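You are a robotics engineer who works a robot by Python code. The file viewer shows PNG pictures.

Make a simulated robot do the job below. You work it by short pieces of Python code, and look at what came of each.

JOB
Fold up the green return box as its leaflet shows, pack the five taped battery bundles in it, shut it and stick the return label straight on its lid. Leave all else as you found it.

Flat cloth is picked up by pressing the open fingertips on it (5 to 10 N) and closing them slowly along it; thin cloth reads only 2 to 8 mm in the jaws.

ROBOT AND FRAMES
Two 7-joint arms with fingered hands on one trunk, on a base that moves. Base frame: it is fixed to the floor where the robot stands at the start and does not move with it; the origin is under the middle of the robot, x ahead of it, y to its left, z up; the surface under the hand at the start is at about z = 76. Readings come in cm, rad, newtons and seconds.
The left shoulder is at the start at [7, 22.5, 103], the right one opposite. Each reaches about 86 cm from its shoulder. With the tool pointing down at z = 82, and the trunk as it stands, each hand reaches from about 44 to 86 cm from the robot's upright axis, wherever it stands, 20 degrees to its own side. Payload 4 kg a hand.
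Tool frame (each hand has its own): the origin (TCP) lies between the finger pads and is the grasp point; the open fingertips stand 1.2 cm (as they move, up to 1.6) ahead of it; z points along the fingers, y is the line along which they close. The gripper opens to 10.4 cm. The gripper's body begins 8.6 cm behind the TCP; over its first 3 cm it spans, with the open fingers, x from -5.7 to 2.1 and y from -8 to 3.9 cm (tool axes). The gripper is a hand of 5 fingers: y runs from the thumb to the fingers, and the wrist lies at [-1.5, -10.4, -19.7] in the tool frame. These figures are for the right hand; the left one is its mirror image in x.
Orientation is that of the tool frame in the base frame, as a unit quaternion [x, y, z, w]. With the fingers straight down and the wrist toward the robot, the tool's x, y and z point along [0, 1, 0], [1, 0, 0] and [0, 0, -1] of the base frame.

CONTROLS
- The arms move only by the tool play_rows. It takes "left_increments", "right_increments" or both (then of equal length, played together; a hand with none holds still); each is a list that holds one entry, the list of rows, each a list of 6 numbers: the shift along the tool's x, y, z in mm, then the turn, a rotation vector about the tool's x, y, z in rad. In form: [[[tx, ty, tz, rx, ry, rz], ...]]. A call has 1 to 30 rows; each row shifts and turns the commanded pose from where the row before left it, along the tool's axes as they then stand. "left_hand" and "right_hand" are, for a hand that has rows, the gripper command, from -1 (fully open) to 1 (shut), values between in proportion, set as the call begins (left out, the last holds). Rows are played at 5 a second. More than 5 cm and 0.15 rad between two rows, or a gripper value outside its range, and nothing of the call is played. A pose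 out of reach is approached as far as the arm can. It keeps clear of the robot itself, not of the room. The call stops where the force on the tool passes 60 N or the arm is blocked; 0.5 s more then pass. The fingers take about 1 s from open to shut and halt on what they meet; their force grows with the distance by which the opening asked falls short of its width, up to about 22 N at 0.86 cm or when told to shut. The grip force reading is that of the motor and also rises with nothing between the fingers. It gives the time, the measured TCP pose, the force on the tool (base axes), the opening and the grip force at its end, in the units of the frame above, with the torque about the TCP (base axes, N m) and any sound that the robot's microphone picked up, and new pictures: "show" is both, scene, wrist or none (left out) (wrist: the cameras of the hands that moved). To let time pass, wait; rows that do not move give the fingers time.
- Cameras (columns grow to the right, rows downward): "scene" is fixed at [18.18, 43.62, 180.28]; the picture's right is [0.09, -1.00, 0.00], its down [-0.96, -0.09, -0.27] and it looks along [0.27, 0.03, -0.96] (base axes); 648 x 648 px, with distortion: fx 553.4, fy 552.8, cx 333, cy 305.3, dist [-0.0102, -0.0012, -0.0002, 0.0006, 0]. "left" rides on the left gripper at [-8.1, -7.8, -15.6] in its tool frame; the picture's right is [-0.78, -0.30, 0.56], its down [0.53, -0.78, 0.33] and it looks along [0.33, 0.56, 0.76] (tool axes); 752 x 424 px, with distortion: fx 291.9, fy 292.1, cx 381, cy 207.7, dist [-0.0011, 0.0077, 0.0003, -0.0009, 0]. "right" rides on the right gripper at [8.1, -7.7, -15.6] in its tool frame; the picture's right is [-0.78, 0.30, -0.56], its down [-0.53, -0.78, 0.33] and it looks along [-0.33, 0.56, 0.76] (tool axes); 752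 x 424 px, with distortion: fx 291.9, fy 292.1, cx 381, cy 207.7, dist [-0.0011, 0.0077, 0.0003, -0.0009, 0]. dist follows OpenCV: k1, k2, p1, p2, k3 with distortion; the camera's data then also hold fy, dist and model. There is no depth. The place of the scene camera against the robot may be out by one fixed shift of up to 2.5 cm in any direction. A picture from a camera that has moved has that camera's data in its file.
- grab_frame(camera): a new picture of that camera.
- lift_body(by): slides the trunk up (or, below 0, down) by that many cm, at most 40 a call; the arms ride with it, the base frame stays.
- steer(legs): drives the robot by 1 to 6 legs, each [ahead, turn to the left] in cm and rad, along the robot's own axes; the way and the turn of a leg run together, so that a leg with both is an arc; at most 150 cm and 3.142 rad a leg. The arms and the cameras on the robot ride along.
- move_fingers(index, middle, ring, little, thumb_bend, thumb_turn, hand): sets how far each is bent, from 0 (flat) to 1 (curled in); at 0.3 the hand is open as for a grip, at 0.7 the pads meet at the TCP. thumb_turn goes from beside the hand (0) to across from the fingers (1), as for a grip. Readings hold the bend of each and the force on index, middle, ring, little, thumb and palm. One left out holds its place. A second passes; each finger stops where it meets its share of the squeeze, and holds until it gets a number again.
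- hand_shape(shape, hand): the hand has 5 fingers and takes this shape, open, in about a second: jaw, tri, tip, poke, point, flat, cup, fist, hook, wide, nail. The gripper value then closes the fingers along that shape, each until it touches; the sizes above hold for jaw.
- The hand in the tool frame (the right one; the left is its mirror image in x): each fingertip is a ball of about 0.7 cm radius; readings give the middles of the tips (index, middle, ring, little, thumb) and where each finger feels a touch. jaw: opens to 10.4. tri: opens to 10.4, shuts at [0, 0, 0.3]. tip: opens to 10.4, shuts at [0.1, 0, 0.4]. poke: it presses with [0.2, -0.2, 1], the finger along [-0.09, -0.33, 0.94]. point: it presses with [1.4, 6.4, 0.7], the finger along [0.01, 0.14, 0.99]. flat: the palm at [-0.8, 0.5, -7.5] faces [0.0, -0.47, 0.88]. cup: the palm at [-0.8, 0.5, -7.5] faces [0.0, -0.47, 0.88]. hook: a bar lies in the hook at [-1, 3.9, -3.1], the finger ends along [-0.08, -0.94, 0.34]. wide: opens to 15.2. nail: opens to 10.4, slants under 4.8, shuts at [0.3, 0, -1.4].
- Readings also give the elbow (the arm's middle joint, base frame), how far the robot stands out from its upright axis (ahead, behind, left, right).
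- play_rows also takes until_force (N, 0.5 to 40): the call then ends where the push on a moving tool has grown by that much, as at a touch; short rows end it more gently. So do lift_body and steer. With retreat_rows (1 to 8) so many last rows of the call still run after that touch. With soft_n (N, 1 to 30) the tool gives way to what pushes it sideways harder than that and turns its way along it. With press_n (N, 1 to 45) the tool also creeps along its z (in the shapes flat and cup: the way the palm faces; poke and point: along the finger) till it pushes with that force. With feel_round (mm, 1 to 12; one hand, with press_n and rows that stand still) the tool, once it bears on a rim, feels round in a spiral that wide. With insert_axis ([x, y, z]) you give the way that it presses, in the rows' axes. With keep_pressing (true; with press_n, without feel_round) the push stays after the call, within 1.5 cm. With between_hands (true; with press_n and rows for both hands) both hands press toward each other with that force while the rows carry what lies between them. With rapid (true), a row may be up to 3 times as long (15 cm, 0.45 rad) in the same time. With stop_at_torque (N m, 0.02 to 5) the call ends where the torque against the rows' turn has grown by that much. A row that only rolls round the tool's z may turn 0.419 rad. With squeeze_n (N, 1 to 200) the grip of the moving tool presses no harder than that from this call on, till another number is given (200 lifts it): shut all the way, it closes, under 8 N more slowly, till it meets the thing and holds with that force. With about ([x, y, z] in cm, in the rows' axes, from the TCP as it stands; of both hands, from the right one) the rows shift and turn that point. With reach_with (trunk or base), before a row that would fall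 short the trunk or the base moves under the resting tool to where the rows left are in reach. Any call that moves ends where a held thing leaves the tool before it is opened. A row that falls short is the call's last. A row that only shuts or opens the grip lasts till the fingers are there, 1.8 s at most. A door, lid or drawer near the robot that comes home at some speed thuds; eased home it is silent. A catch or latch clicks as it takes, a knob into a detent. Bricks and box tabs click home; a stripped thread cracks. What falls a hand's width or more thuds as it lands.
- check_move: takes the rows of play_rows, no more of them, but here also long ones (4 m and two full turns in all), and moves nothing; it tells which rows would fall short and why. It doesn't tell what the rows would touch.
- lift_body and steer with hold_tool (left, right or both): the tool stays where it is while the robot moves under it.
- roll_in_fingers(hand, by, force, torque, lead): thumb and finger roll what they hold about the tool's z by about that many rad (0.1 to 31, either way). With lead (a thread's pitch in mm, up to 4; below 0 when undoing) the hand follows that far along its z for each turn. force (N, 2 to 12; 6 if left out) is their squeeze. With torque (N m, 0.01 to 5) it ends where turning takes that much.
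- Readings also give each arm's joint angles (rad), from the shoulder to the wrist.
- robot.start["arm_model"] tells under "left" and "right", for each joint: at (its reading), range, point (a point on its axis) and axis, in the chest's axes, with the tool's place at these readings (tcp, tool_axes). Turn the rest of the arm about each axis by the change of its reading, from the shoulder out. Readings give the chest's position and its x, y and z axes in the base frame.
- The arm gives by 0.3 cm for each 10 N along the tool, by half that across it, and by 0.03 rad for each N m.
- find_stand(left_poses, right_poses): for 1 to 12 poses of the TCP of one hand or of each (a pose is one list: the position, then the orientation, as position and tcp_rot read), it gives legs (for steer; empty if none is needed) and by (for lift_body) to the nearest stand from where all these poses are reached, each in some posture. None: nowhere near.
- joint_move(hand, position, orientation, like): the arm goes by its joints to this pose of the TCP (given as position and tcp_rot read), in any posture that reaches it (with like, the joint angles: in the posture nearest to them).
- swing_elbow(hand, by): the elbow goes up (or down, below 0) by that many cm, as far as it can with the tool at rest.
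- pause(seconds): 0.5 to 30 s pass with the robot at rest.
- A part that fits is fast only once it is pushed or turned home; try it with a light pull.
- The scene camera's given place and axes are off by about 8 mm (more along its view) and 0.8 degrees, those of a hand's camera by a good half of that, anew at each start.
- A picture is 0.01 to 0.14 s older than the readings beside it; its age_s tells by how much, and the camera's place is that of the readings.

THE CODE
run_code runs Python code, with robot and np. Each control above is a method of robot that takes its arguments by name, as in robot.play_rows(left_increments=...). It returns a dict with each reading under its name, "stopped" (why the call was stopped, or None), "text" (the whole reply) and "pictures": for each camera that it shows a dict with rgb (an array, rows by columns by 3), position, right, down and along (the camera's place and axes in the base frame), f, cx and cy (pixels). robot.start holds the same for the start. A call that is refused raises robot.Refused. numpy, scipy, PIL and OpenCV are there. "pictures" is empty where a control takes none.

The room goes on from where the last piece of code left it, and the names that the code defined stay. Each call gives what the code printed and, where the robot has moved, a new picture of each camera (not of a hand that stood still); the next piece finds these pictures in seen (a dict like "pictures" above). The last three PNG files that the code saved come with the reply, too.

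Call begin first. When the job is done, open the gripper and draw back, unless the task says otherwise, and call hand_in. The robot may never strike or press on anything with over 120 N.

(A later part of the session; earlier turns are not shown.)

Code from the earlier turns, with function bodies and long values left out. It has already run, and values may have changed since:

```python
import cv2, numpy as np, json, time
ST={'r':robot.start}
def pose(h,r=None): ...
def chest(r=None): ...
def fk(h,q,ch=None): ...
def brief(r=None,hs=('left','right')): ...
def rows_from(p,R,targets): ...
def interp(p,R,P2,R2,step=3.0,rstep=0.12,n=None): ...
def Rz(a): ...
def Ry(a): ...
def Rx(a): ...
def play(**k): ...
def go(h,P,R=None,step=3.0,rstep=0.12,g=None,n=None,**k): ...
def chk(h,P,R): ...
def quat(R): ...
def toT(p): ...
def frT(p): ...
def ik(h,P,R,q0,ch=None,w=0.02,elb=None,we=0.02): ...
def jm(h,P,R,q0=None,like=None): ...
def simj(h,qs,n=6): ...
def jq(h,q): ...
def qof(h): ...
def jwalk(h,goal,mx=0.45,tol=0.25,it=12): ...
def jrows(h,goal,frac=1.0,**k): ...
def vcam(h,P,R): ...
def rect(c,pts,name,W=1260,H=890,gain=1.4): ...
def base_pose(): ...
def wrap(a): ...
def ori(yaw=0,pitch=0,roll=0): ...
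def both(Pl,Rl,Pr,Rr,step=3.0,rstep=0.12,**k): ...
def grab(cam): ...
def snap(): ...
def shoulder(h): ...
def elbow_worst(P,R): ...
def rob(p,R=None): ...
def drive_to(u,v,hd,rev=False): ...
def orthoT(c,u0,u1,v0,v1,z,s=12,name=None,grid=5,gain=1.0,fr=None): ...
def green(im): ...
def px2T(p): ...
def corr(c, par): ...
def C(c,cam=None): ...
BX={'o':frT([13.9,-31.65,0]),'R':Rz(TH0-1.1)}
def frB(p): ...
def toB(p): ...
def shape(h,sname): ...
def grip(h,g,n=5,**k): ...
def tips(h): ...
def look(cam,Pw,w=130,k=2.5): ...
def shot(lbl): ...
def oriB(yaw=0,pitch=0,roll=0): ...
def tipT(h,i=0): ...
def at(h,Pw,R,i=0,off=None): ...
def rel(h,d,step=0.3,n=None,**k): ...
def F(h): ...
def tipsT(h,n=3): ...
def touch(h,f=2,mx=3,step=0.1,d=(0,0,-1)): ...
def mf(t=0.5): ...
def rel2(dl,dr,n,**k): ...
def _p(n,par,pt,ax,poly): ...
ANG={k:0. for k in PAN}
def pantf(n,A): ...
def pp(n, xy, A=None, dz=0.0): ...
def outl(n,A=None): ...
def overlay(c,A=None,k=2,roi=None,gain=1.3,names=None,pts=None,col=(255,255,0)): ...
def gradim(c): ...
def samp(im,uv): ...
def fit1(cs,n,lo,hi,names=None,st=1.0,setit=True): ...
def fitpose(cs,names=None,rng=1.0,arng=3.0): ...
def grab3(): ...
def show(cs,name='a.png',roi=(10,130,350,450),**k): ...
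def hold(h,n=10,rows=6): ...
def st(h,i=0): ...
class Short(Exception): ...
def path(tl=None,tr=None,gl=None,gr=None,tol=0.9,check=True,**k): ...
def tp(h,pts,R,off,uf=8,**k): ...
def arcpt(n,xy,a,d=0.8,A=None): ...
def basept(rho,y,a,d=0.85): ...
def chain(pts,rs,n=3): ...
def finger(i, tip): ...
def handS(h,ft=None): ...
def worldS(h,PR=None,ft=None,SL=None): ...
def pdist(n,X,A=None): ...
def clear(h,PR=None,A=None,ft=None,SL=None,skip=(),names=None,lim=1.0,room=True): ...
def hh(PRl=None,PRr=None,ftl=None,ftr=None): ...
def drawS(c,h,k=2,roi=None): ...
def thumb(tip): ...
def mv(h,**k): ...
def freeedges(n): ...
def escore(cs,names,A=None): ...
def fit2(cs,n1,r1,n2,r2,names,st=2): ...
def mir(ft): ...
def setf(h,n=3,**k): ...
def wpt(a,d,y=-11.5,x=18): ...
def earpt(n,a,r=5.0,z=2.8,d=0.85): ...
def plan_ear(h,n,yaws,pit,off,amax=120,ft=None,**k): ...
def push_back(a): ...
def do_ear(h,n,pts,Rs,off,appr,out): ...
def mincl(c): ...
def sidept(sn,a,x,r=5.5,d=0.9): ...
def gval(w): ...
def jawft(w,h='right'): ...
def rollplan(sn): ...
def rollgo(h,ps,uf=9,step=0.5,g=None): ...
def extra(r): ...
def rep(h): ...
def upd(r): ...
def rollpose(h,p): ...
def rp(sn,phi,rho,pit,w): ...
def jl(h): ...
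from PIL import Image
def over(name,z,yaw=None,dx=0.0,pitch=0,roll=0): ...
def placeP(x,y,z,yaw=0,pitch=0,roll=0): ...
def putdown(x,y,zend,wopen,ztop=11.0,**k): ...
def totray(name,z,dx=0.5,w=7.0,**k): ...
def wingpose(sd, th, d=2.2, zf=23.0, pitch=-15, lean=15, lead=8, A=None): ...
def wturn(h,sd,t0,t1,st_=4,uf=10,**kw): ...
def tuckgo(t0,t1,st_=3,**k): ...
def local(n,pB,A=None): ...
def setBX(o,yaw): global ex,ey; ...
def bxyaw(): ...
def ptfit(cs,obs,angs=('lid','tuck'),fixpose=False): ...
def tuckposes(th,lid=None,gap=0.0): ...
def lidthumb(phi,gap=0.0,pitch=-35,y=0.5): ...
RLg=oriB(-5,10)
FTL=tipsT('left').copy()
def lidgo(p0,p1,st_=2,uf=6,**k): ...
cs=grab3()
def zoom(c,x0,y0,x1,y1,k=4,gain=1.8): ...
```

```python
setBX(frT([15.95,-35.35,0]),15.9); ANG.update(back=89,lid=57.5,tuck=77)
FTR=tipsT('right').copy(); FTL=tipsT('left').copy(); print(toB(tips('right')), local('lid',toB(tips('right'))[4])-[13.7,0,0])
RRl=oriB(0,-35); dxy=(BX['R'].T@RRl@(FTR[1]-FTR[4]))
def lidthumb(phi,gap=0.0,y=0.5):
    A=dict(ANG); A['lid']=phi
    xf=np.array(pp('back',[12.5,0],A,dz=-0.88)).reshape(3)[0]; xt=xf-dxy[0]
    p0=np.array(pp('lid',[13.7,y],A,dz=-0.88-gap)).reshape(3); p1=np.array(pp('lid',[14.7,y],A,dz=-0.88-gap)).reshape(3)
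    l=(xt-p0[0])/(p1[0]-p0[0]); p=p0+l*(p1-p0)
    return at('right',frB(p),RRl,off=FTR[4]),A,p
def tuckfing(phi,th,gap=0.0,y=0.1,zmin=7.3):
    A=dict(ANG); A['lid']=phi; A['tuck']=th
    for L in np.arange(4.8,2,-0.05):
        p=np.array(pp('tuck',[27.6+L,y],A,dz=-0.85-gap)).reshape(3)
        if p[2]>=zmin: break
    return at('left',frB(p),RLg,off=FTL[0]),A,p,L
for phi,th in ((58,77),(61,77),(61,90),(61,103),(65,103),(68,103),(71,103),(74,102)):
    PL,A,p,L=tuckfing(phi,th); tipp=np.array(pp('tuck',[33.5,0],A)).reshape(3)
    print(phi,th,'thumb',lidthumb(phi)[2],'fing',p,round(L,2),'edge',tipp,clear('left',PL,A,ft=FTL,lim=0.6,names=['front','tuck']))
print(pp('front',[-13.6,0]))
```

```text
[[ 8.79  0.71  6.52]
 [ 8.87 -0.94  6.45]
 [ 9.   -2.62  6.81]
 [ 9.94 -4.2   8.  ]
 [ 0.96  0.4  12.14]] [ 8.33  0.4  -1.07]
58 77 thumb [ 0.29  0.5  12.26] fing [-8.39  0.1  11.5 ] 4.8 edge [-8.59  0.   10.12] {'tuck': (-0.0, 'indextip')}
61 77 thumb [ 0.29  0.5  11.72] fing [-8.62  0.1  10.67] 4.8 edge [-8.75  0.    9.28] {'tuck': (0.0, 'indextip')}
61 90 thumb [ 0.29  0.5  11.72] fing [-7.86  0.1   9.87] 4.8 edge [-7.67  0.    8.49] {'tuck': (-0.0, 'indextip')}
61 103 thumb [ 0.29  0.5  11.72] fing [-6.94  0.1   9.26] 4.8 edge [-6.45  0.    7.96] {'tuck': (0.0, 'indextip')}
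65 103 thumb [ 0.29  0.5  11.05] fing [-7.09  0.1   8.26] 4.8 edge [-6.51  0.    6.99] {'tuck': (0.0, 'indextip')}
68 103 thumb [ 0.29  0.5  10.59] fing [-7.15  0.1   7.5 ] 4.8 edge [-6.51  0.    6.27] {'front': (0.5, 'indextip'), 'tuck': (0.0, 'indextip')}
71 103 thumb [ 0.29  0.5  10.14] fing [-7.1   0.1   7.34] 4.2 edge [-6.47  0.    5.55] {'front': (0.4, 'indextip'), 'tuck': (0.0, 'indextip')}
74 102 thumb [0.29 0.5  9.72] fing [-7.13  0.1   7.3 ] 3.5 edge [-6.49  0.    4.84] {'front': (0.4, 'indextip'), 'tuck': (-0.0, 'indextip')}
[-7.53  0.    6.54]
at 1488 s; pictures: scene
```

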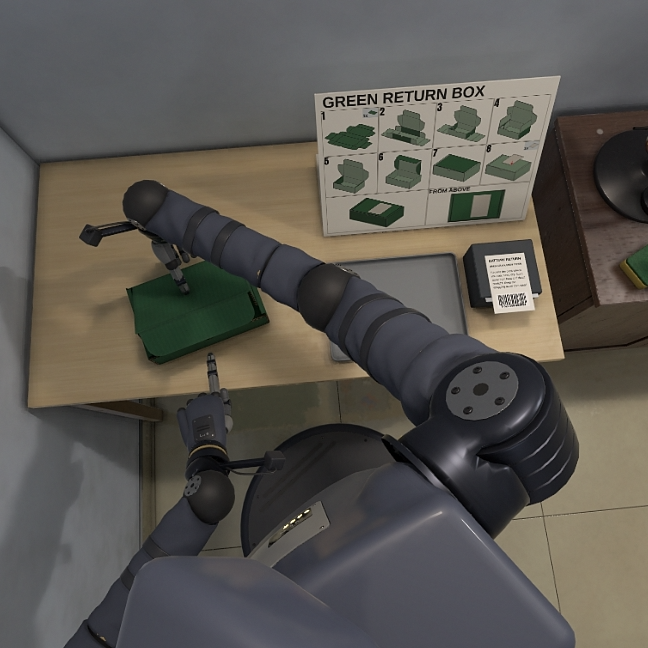

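```python
def frep(t=''): print(t,'FR',np.round(BX['R'].T@F('right'),1),ST['r']['right_finger forces'],'FL',np.round(BX['R'].T@F('left'),1),'thumb',toB(tips('right'))[4],'mid',toB(tips('right'))[1],'L',toB(tips('left'))[0])
go('right',*lidthumb(61,gap=0.15)[0],step=0.15,until_force=5); frep('lid')
go('left',*tuckfing(61,77,gap=1.0)[0],step=0.8,until_force=3); FTL=tipsT('left').copy()
T=interp(*pose('left'),*tuckfing(61,77)[0],step=0.3)+[tuckfing(61,th)[0] for th in np.arange(79,103.1,2)]
path(tl=T,until_force=10); frep('tuck')
cs=grab3(); ANG.update(lid=61,tuck=102)
Image.fromarray(overlay(cs[1],k=5,roi=(190,0,490,230))).save('a.png')
Image.fromarray(overlay(cs[0],k=7,roi=(115,245,285,375))).save('c.png')
Image.fromarray(zoom(cs[0],115,245,285,375,k=7)).save('b.png')
```

```text
lid FR [2.2 0.2 1.1] [0.0, 0.1, 0.0, 0.0, 2.0, 0.0] FL [-0.9  0.2  0. ] thumb [ 0.22  0.58 11.87] mid [ 8.17 -0.57  6.18] L [-11.81   0.5    9.28]
tuck FR [ 0.9 -0.5  1.2] [0.0, 0.0, 0.0, 0.1, 1.4, 0.0] FL [-1.8 -1.3  0.6] thumb [ 0.18  0.59 11.89] mid [ 8.14 -0.57  6.23] L [-6.9   0.08  9.66]
at 1497 s; pictures: scene, right, left, a.png, c.png, b.png
```

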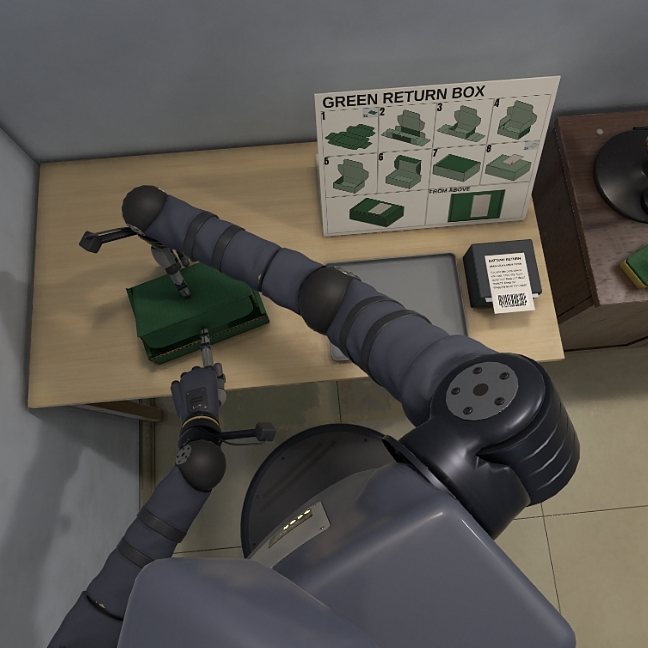

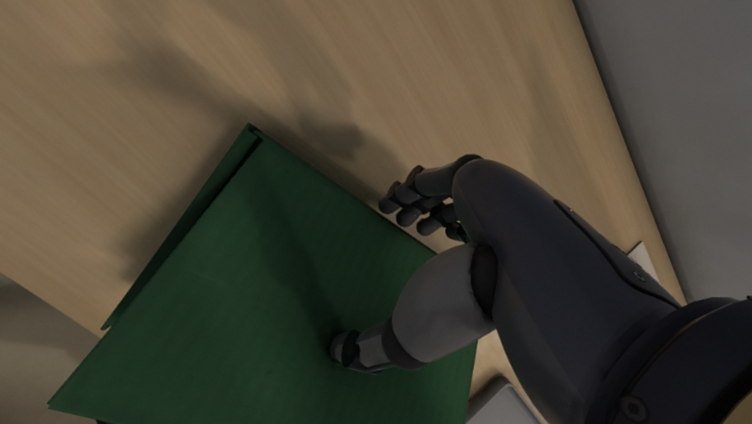

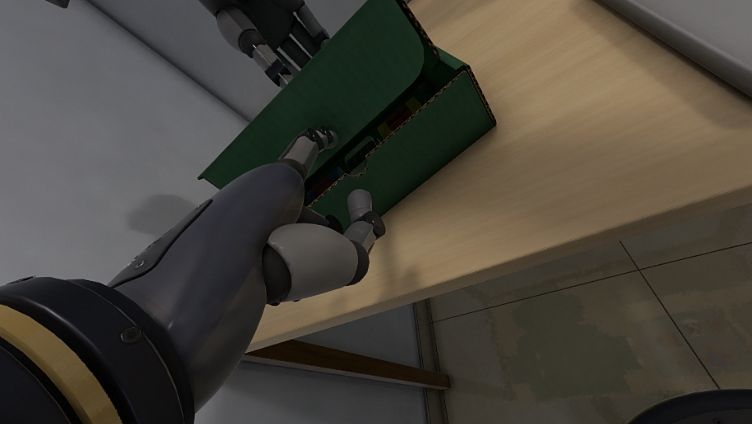

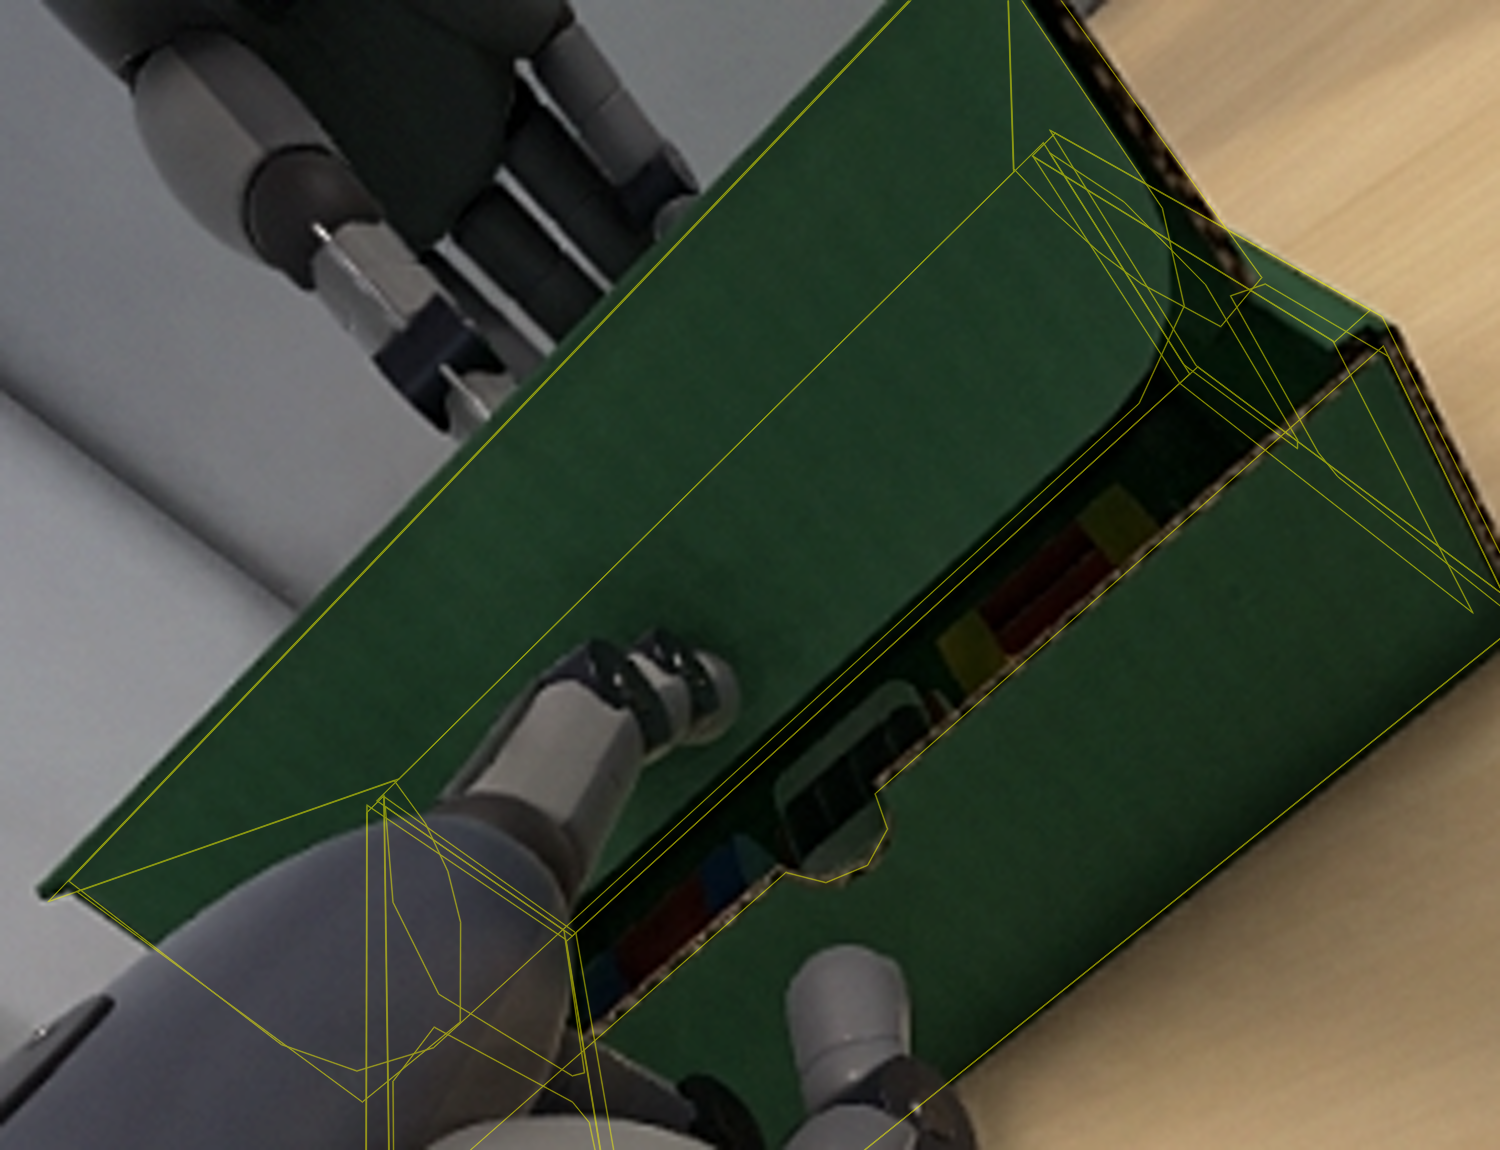

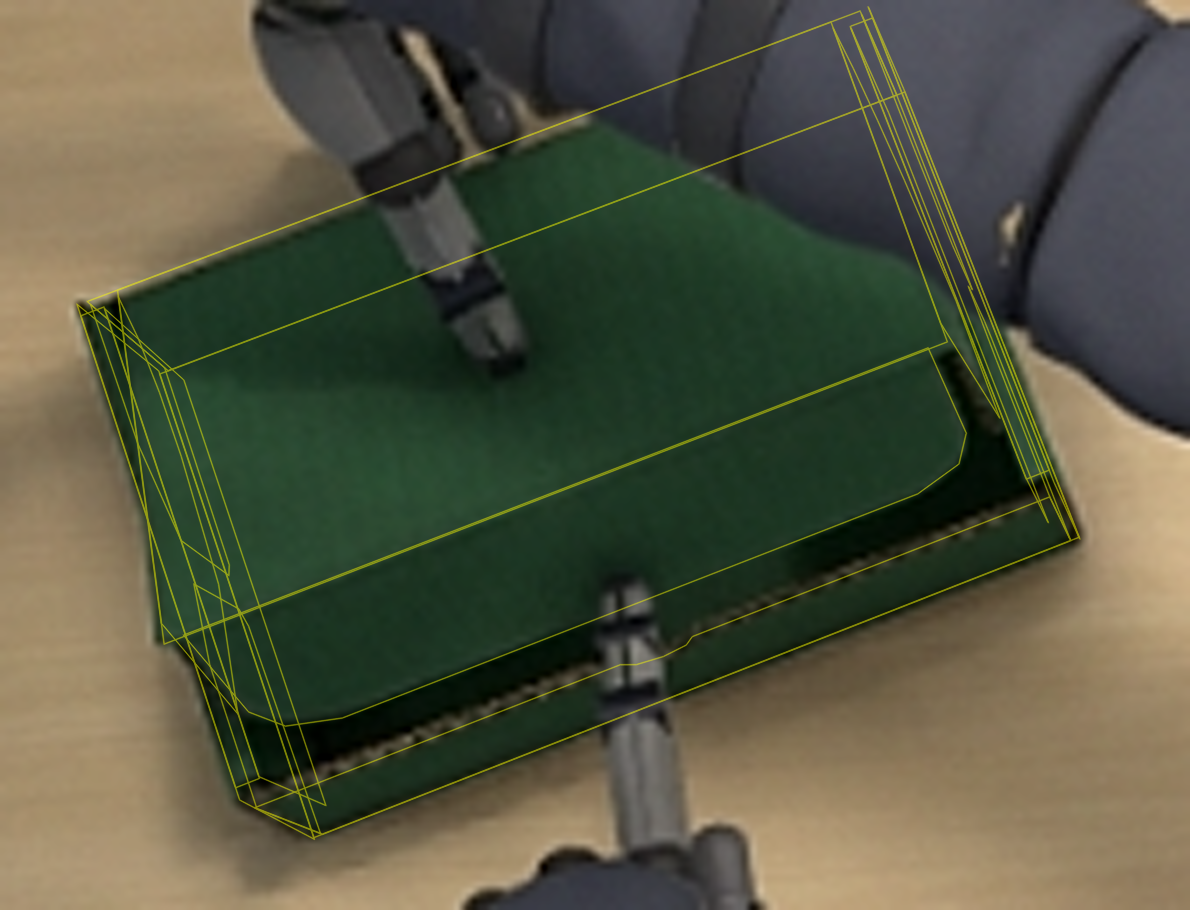

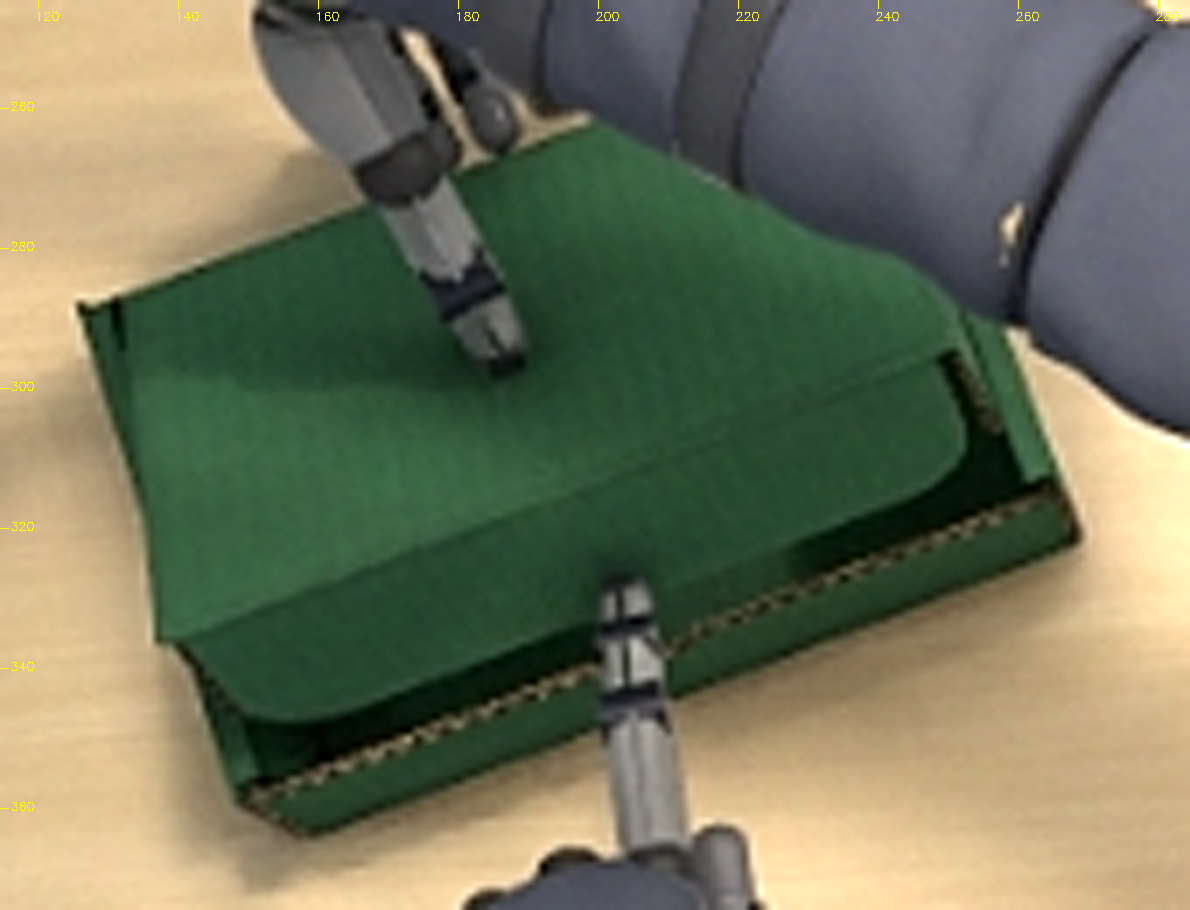

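```python
FTL=tipsT('left').copy()
ph=np.arange(61.8,72.5,0.8)
r=path([tuckfing(p,103,zmin=7.45)[0] for p in ph],[lidthumb(p,gap=0.15)[0] for p in ph],until_force=6); frep('in')
cs=grab3(); ANG.update(lid=72,tuck=102)
Image.fromarray(overlay(cs[1],k=5,roi=(190,0,490,230))).save('a.png')
Image.fromarray(zoom(cs[0],115,245,285,375,k=7)).save('b.png')
```

```text
FORCE STOP stopped in row 9 (right hand): the force [-1.6 -0.6  0.6] [1.4 0.7 1.7]
in FR [ 1.6 -0.   1.7] [0.2, 0.2, 0.1, 0.1, 1.0, 0.0] FL [-1.7  0.2  0.6] thumb [ 0.43  0.56 11.25] mid [ 8.22 -0.49  5.58] L [-7.1   0.35  7.81]
at 1502 s; pictures: scene, right, left, a.png, b.png
```

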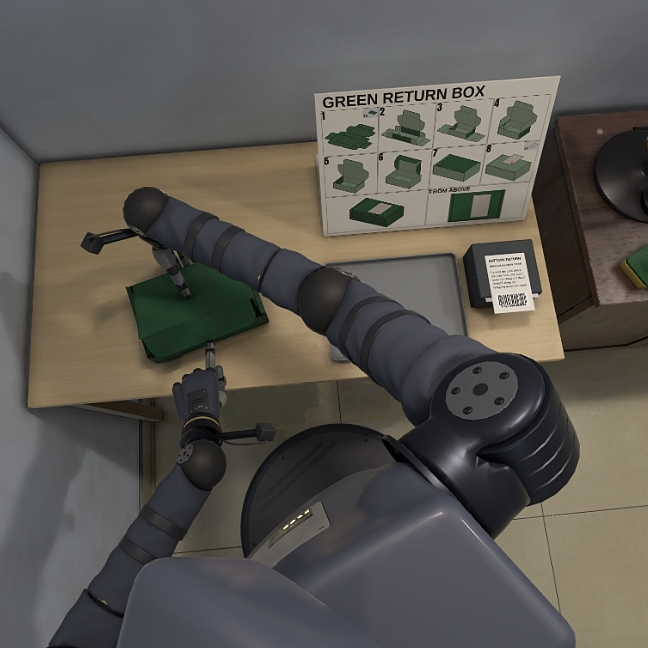

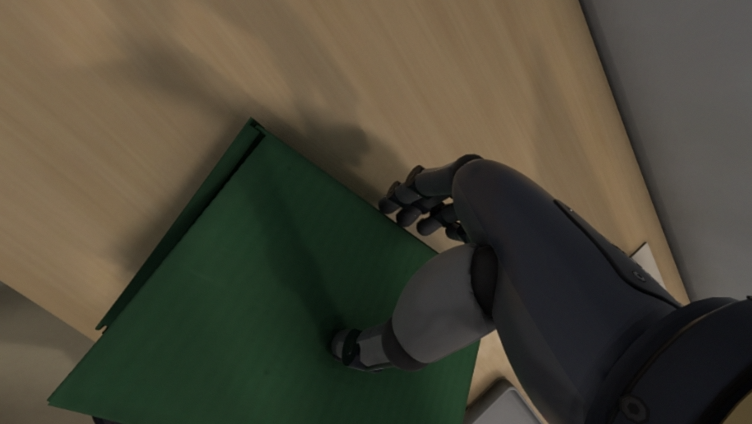

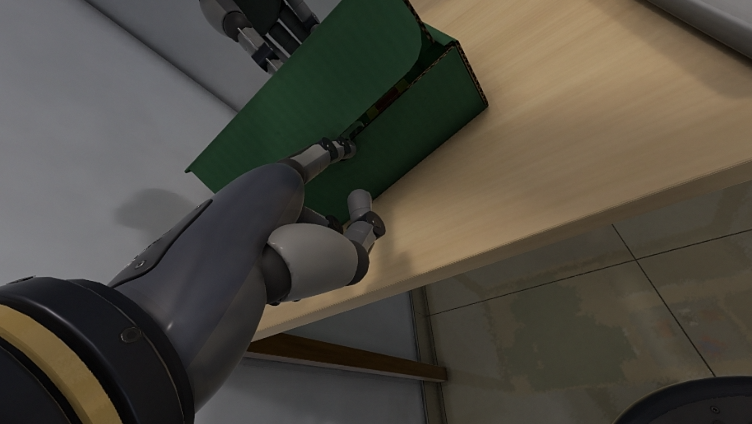

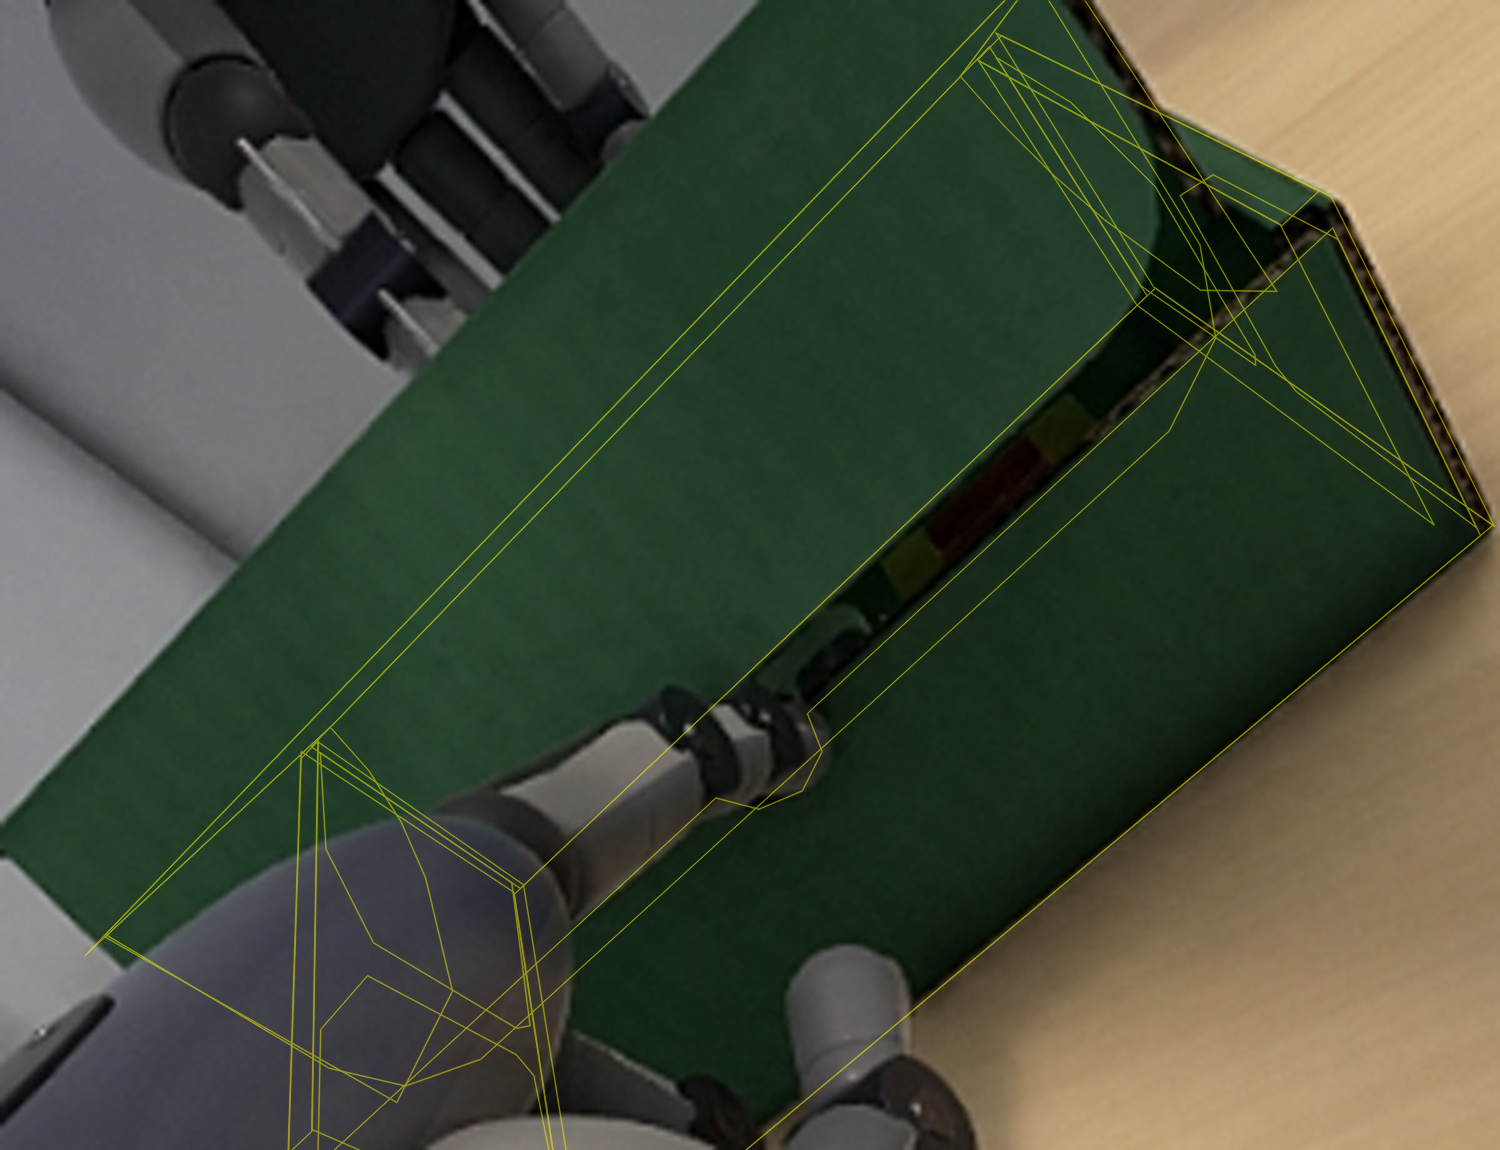

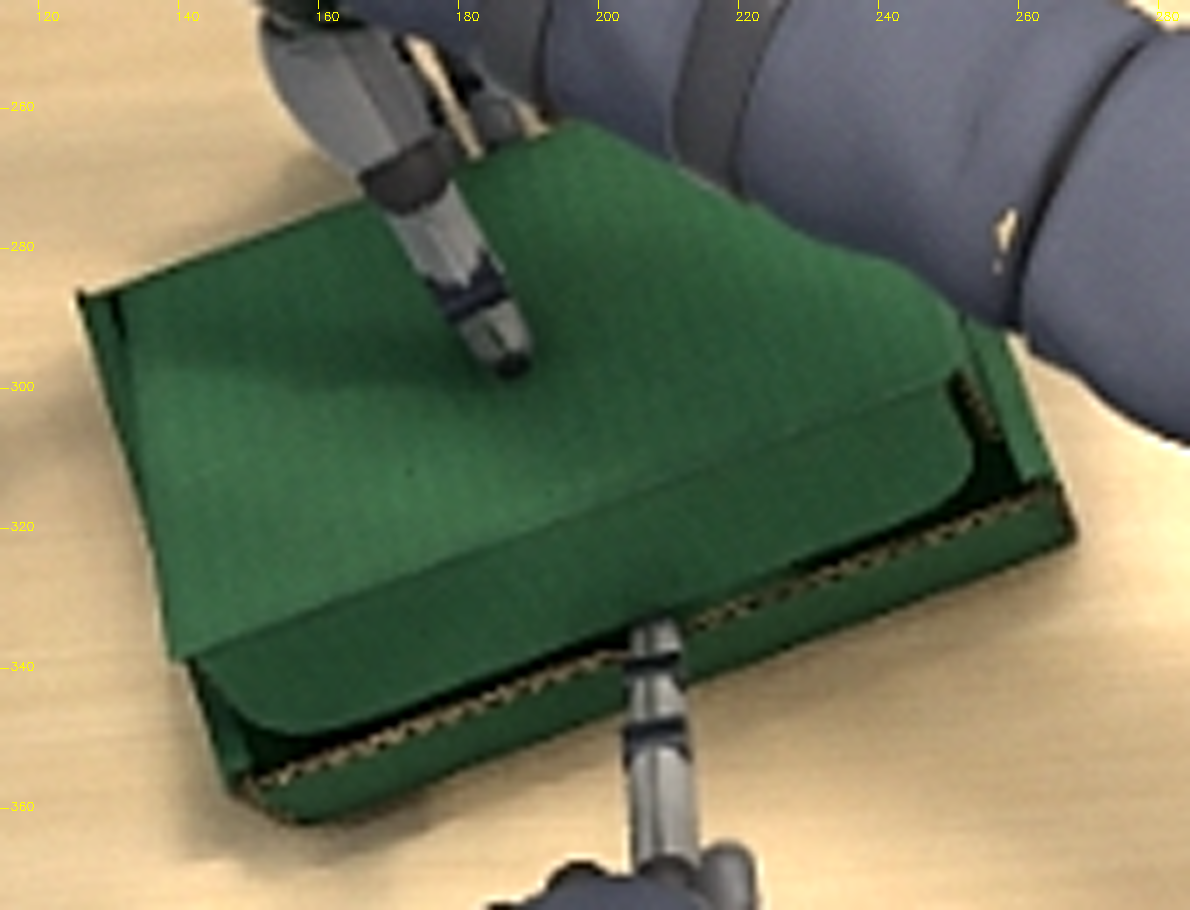

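```python
Image.fromarray(zoom(cs[1],170,0,510,230,k=4.5)).save('a.png')
print(ST['r']['left_touch'], tipsT('left')[0], FTL[0])
ANG.update(lid=64,tuck=100,front=89.5)
ptfit(cs,[(1,'front',[-13.6,-11.05],(457,42.5)),(1,'front',[-7.2,-11.05],(487,105)),(1,'lid',[27.65,10.2],(186,171)),
 (2,'back',[13.7,11.05],(253,120)),(2,'lid',[27.65,10.2],(49,403)),(0,'back',[13.7,11.05],(126.3,287)),(0,'lid',[27.65,10.2],(139,338)),(0,'front',[-13.6,11.05],(150,357.5)),(0,'front',[-13.6,-11.05],(265,315)),(0,'front',[-7.2,11.05],(158,361.5)),(0,'front',[-7.2,-11.05],(267.5,321))],angs=('back','lid','front'))
print(local('tuck',toB(tips('left'))[0])-[27.6,0,0], toB(tips('right')))
Image.fromarray(overlay(cs[1],k=4.5,roi=(170,0,510,230))).save('b.png')
Image.fromarray(overlay(cs[0],k=7,roi=(115,245,285,375))).save('c.png')
```

```text
[[-0.48, 10.5, -2.61], None, None, None, None] [-1.12  9.66 -2.48] [-1.22  9.63 -2.5 ]
T [ 16.1  -35.23   0.  ] yaw 16.0 {'back': 90.2, 'lid': 61.5, 'front': 86.7} res [-2.7  2.7 -3.2  1.2 -4.8 -0.2 -0.1  4.   5.4 -0.   0.2  0.6 -0.3  0.1  0.4  1.9 -1.1 -0.2  2.   1.5 -0.7 -0. ]
[ 6.31  0.23 -0.29] [[ 8.13  0.95  6.1 ]
 [ 8.24 -0.7   6.03]
 [ 8.4  -2.38  6.41]
 [ 9.36 -3.94  7.6 ]
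 [ 0.3   0.47 11.62]]
at 1504 s; pictures: scene, right, left, a.png, b.png, c.png
```

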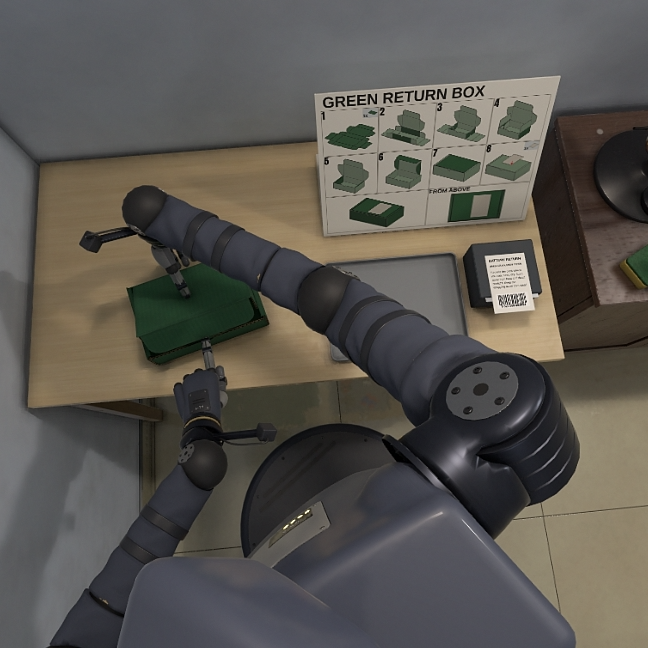

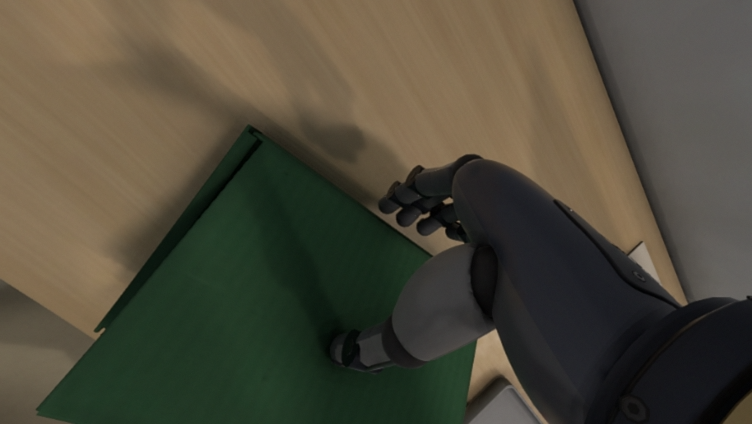

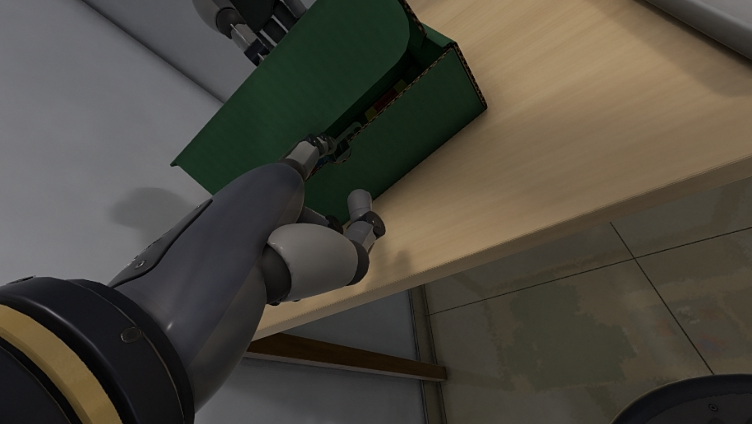

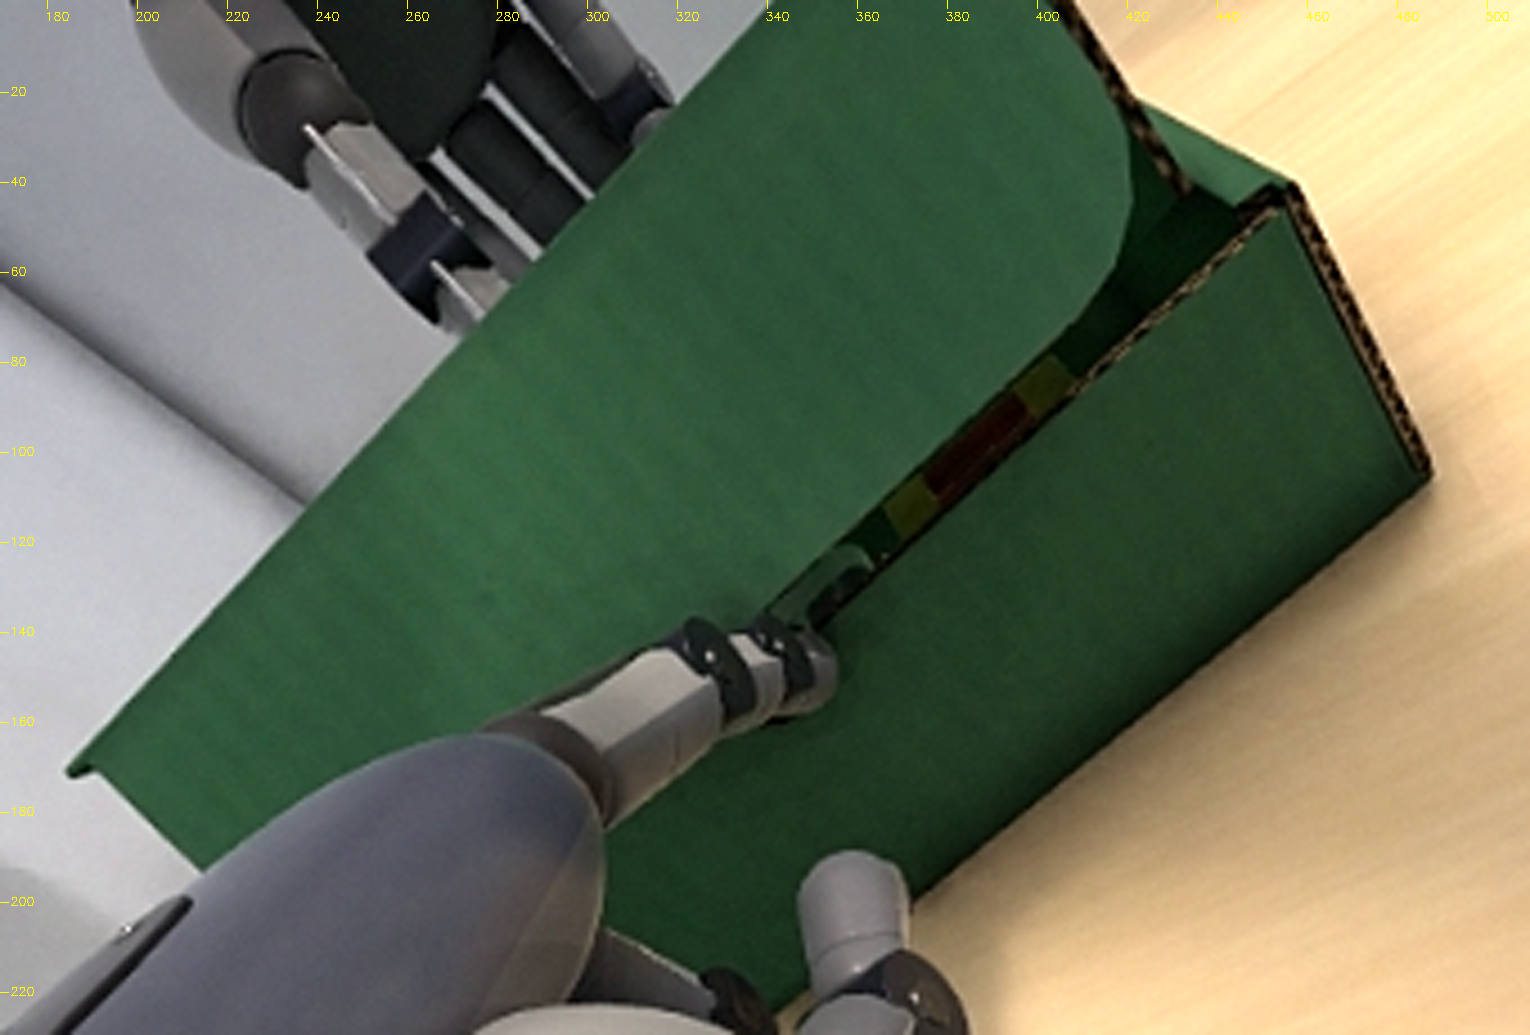

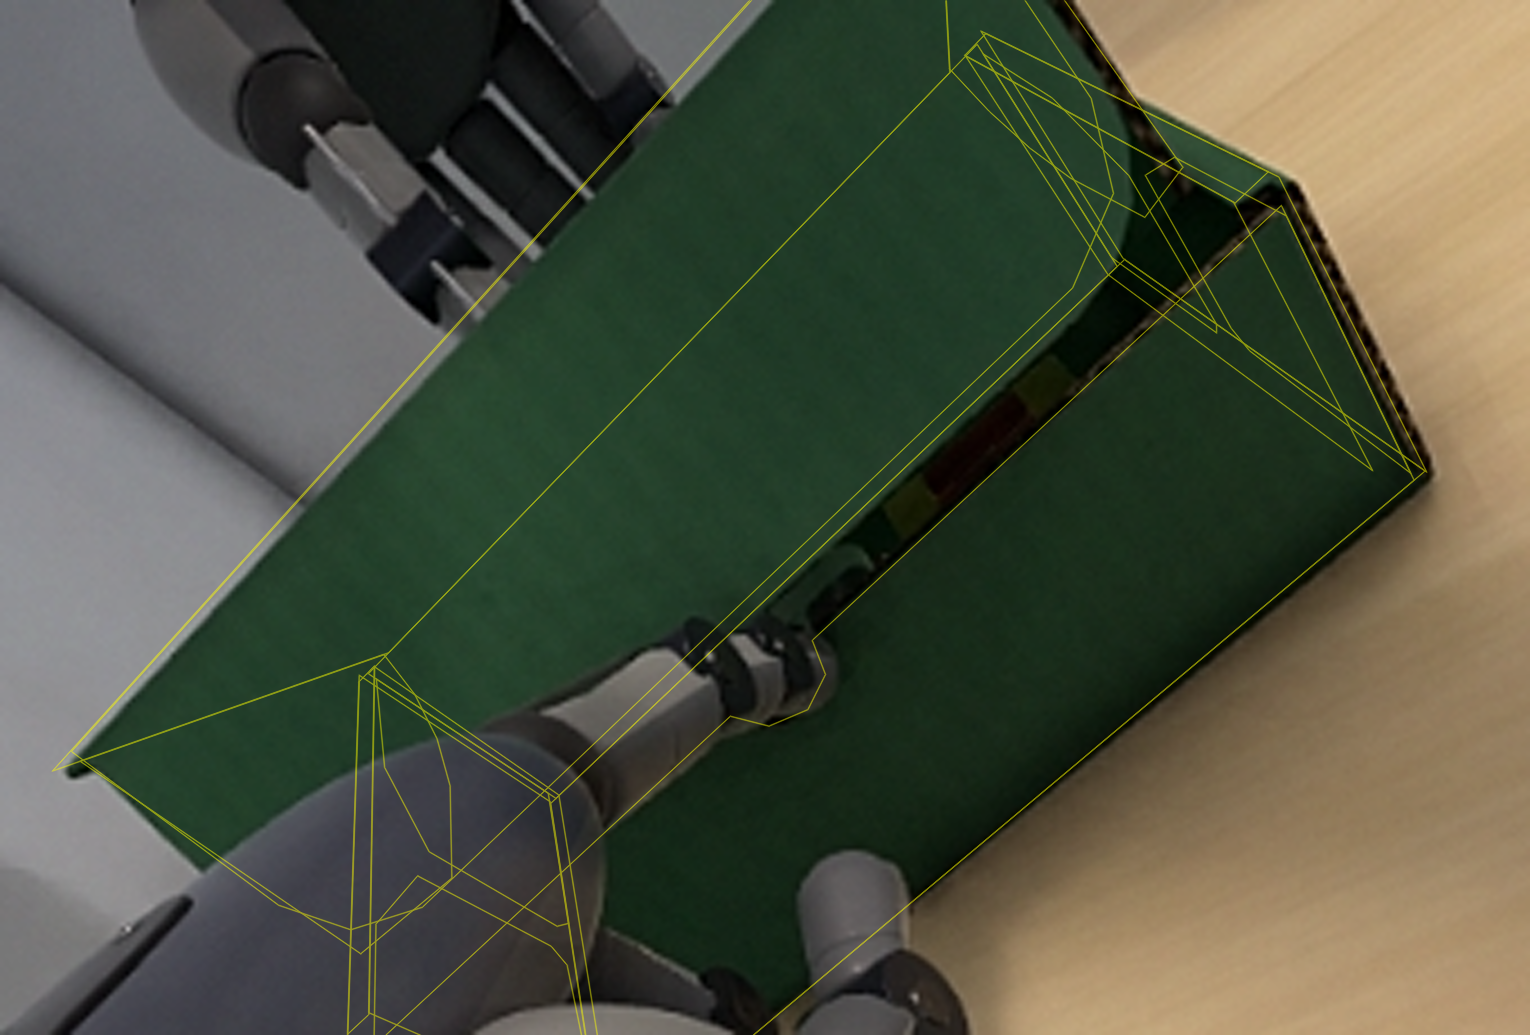

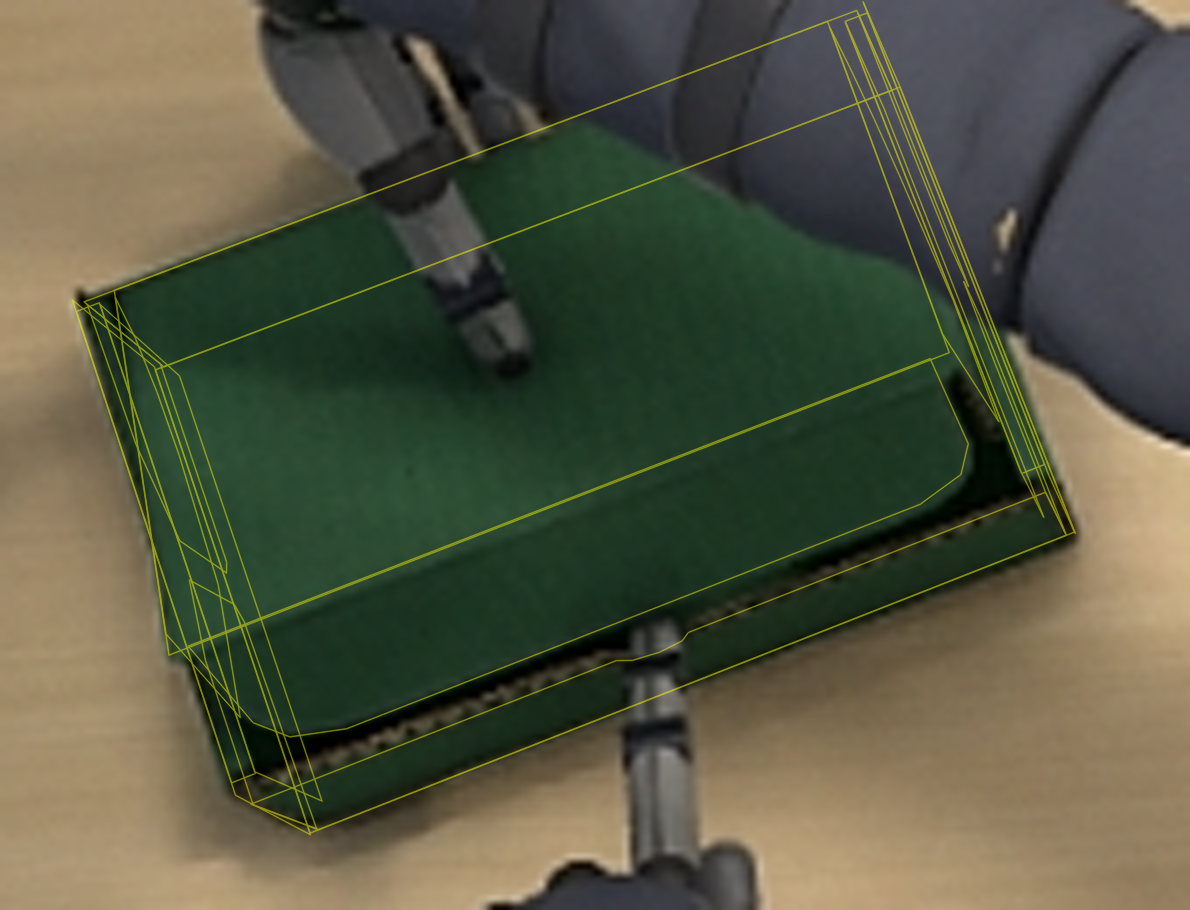

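```python
p=toB(tips('left'))[0]; print(p)
tp('left',[p+[-1.2,0,-0.1],p+[-4,0,0.3],p+[-5,0,3]],RLg,FTL[0],uf=None,step=0.4); frep('out')
ANG.update(back=90,front=88.5)
for ph in (62,64,65.5,67,68):
    r=go('right',*lidthumb(ph,gap=0.15)[0],step=0.1,until_force=4); frep(str(ph))
    if r['stopped']: break
cs=grab3(); ANG.update(lid=ph,tuck=82)
Image.fromarray(overlay(cs[1],k=4.5,roi=(170,0,510,230))).save('b.png')
Image.fromarray(overlay(cs[0],k=7,roi=(115,245,285,375))).save('c.png')
Image.fromarray(zoom(cs[2],20,100,320,424,k=3,gain=2.5)).save('a.png')
```

```text
[-7.32  0.23  7.32]
out FR [ 0.9 -0.1  1.4] [0.1, 0.0, 0.0, 0.0, 1.0, 0.0] FL [-0.3 -0.5 -0.5] thumb [ 0.05  0.46 11.27] mid [ 8.01 -0.69  5.71] L [-12.03   0.49  10.49]
62 FR [ 0.1  0.  -0.7] [0.1, 0.0, 0.0, 0.1, 1.1, 0.1] FL [-0.3 -0.2 -0.5] thumb [ 0.13  0.38 11.46] mid [ 8.03 -0.75  5.82] L [-12.     0.46  10.49]
64 FR [ 1.  -0.4  1. ] [0.0, 0.0, 0.0, 0.0, 1.7, 0.1] FL [ 0.3 -0.  -0.1] thumb [ 0.01  0.68 11.25] mid [ 8.05 -0.4   5.55] L [-12.01   0.45  10.49]
65.5 FR [0.1 0.2 2. ] [0.0, 0.0, 0.0, 0.0, 1.5, 0.0] FL [-0.4  0.4  0.5] thumb [ 0.14  0.67 11.22] mid [ 7.97 -0.49  5.45] L [-12.03   0.45  10.5 ]
67 FR [-0.2  1.1  1.9] [0.0, 0.0, 0.1, 0.0, 1.6, 0.0] FL [-0.4 -0.  -0.7] thumb [ 0.37  0.33 10.75] mid [ 8.27 -0.71  5.18] L [-12.02   0.47  10.49]
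68 FR [1.7 0.4 1.3] [0.0, 0.1, 0.1, 0.1, 2.1, 0.1] FL [-0.8  1.2 -0.3] thumb [ 0.06  0.29 10.51] mid [ 8.   -0.77  4.98] L [-12.01   0.46  10.49]
at 1514 s; pictures: scene, right, left, b.png, c.png, a.png
```

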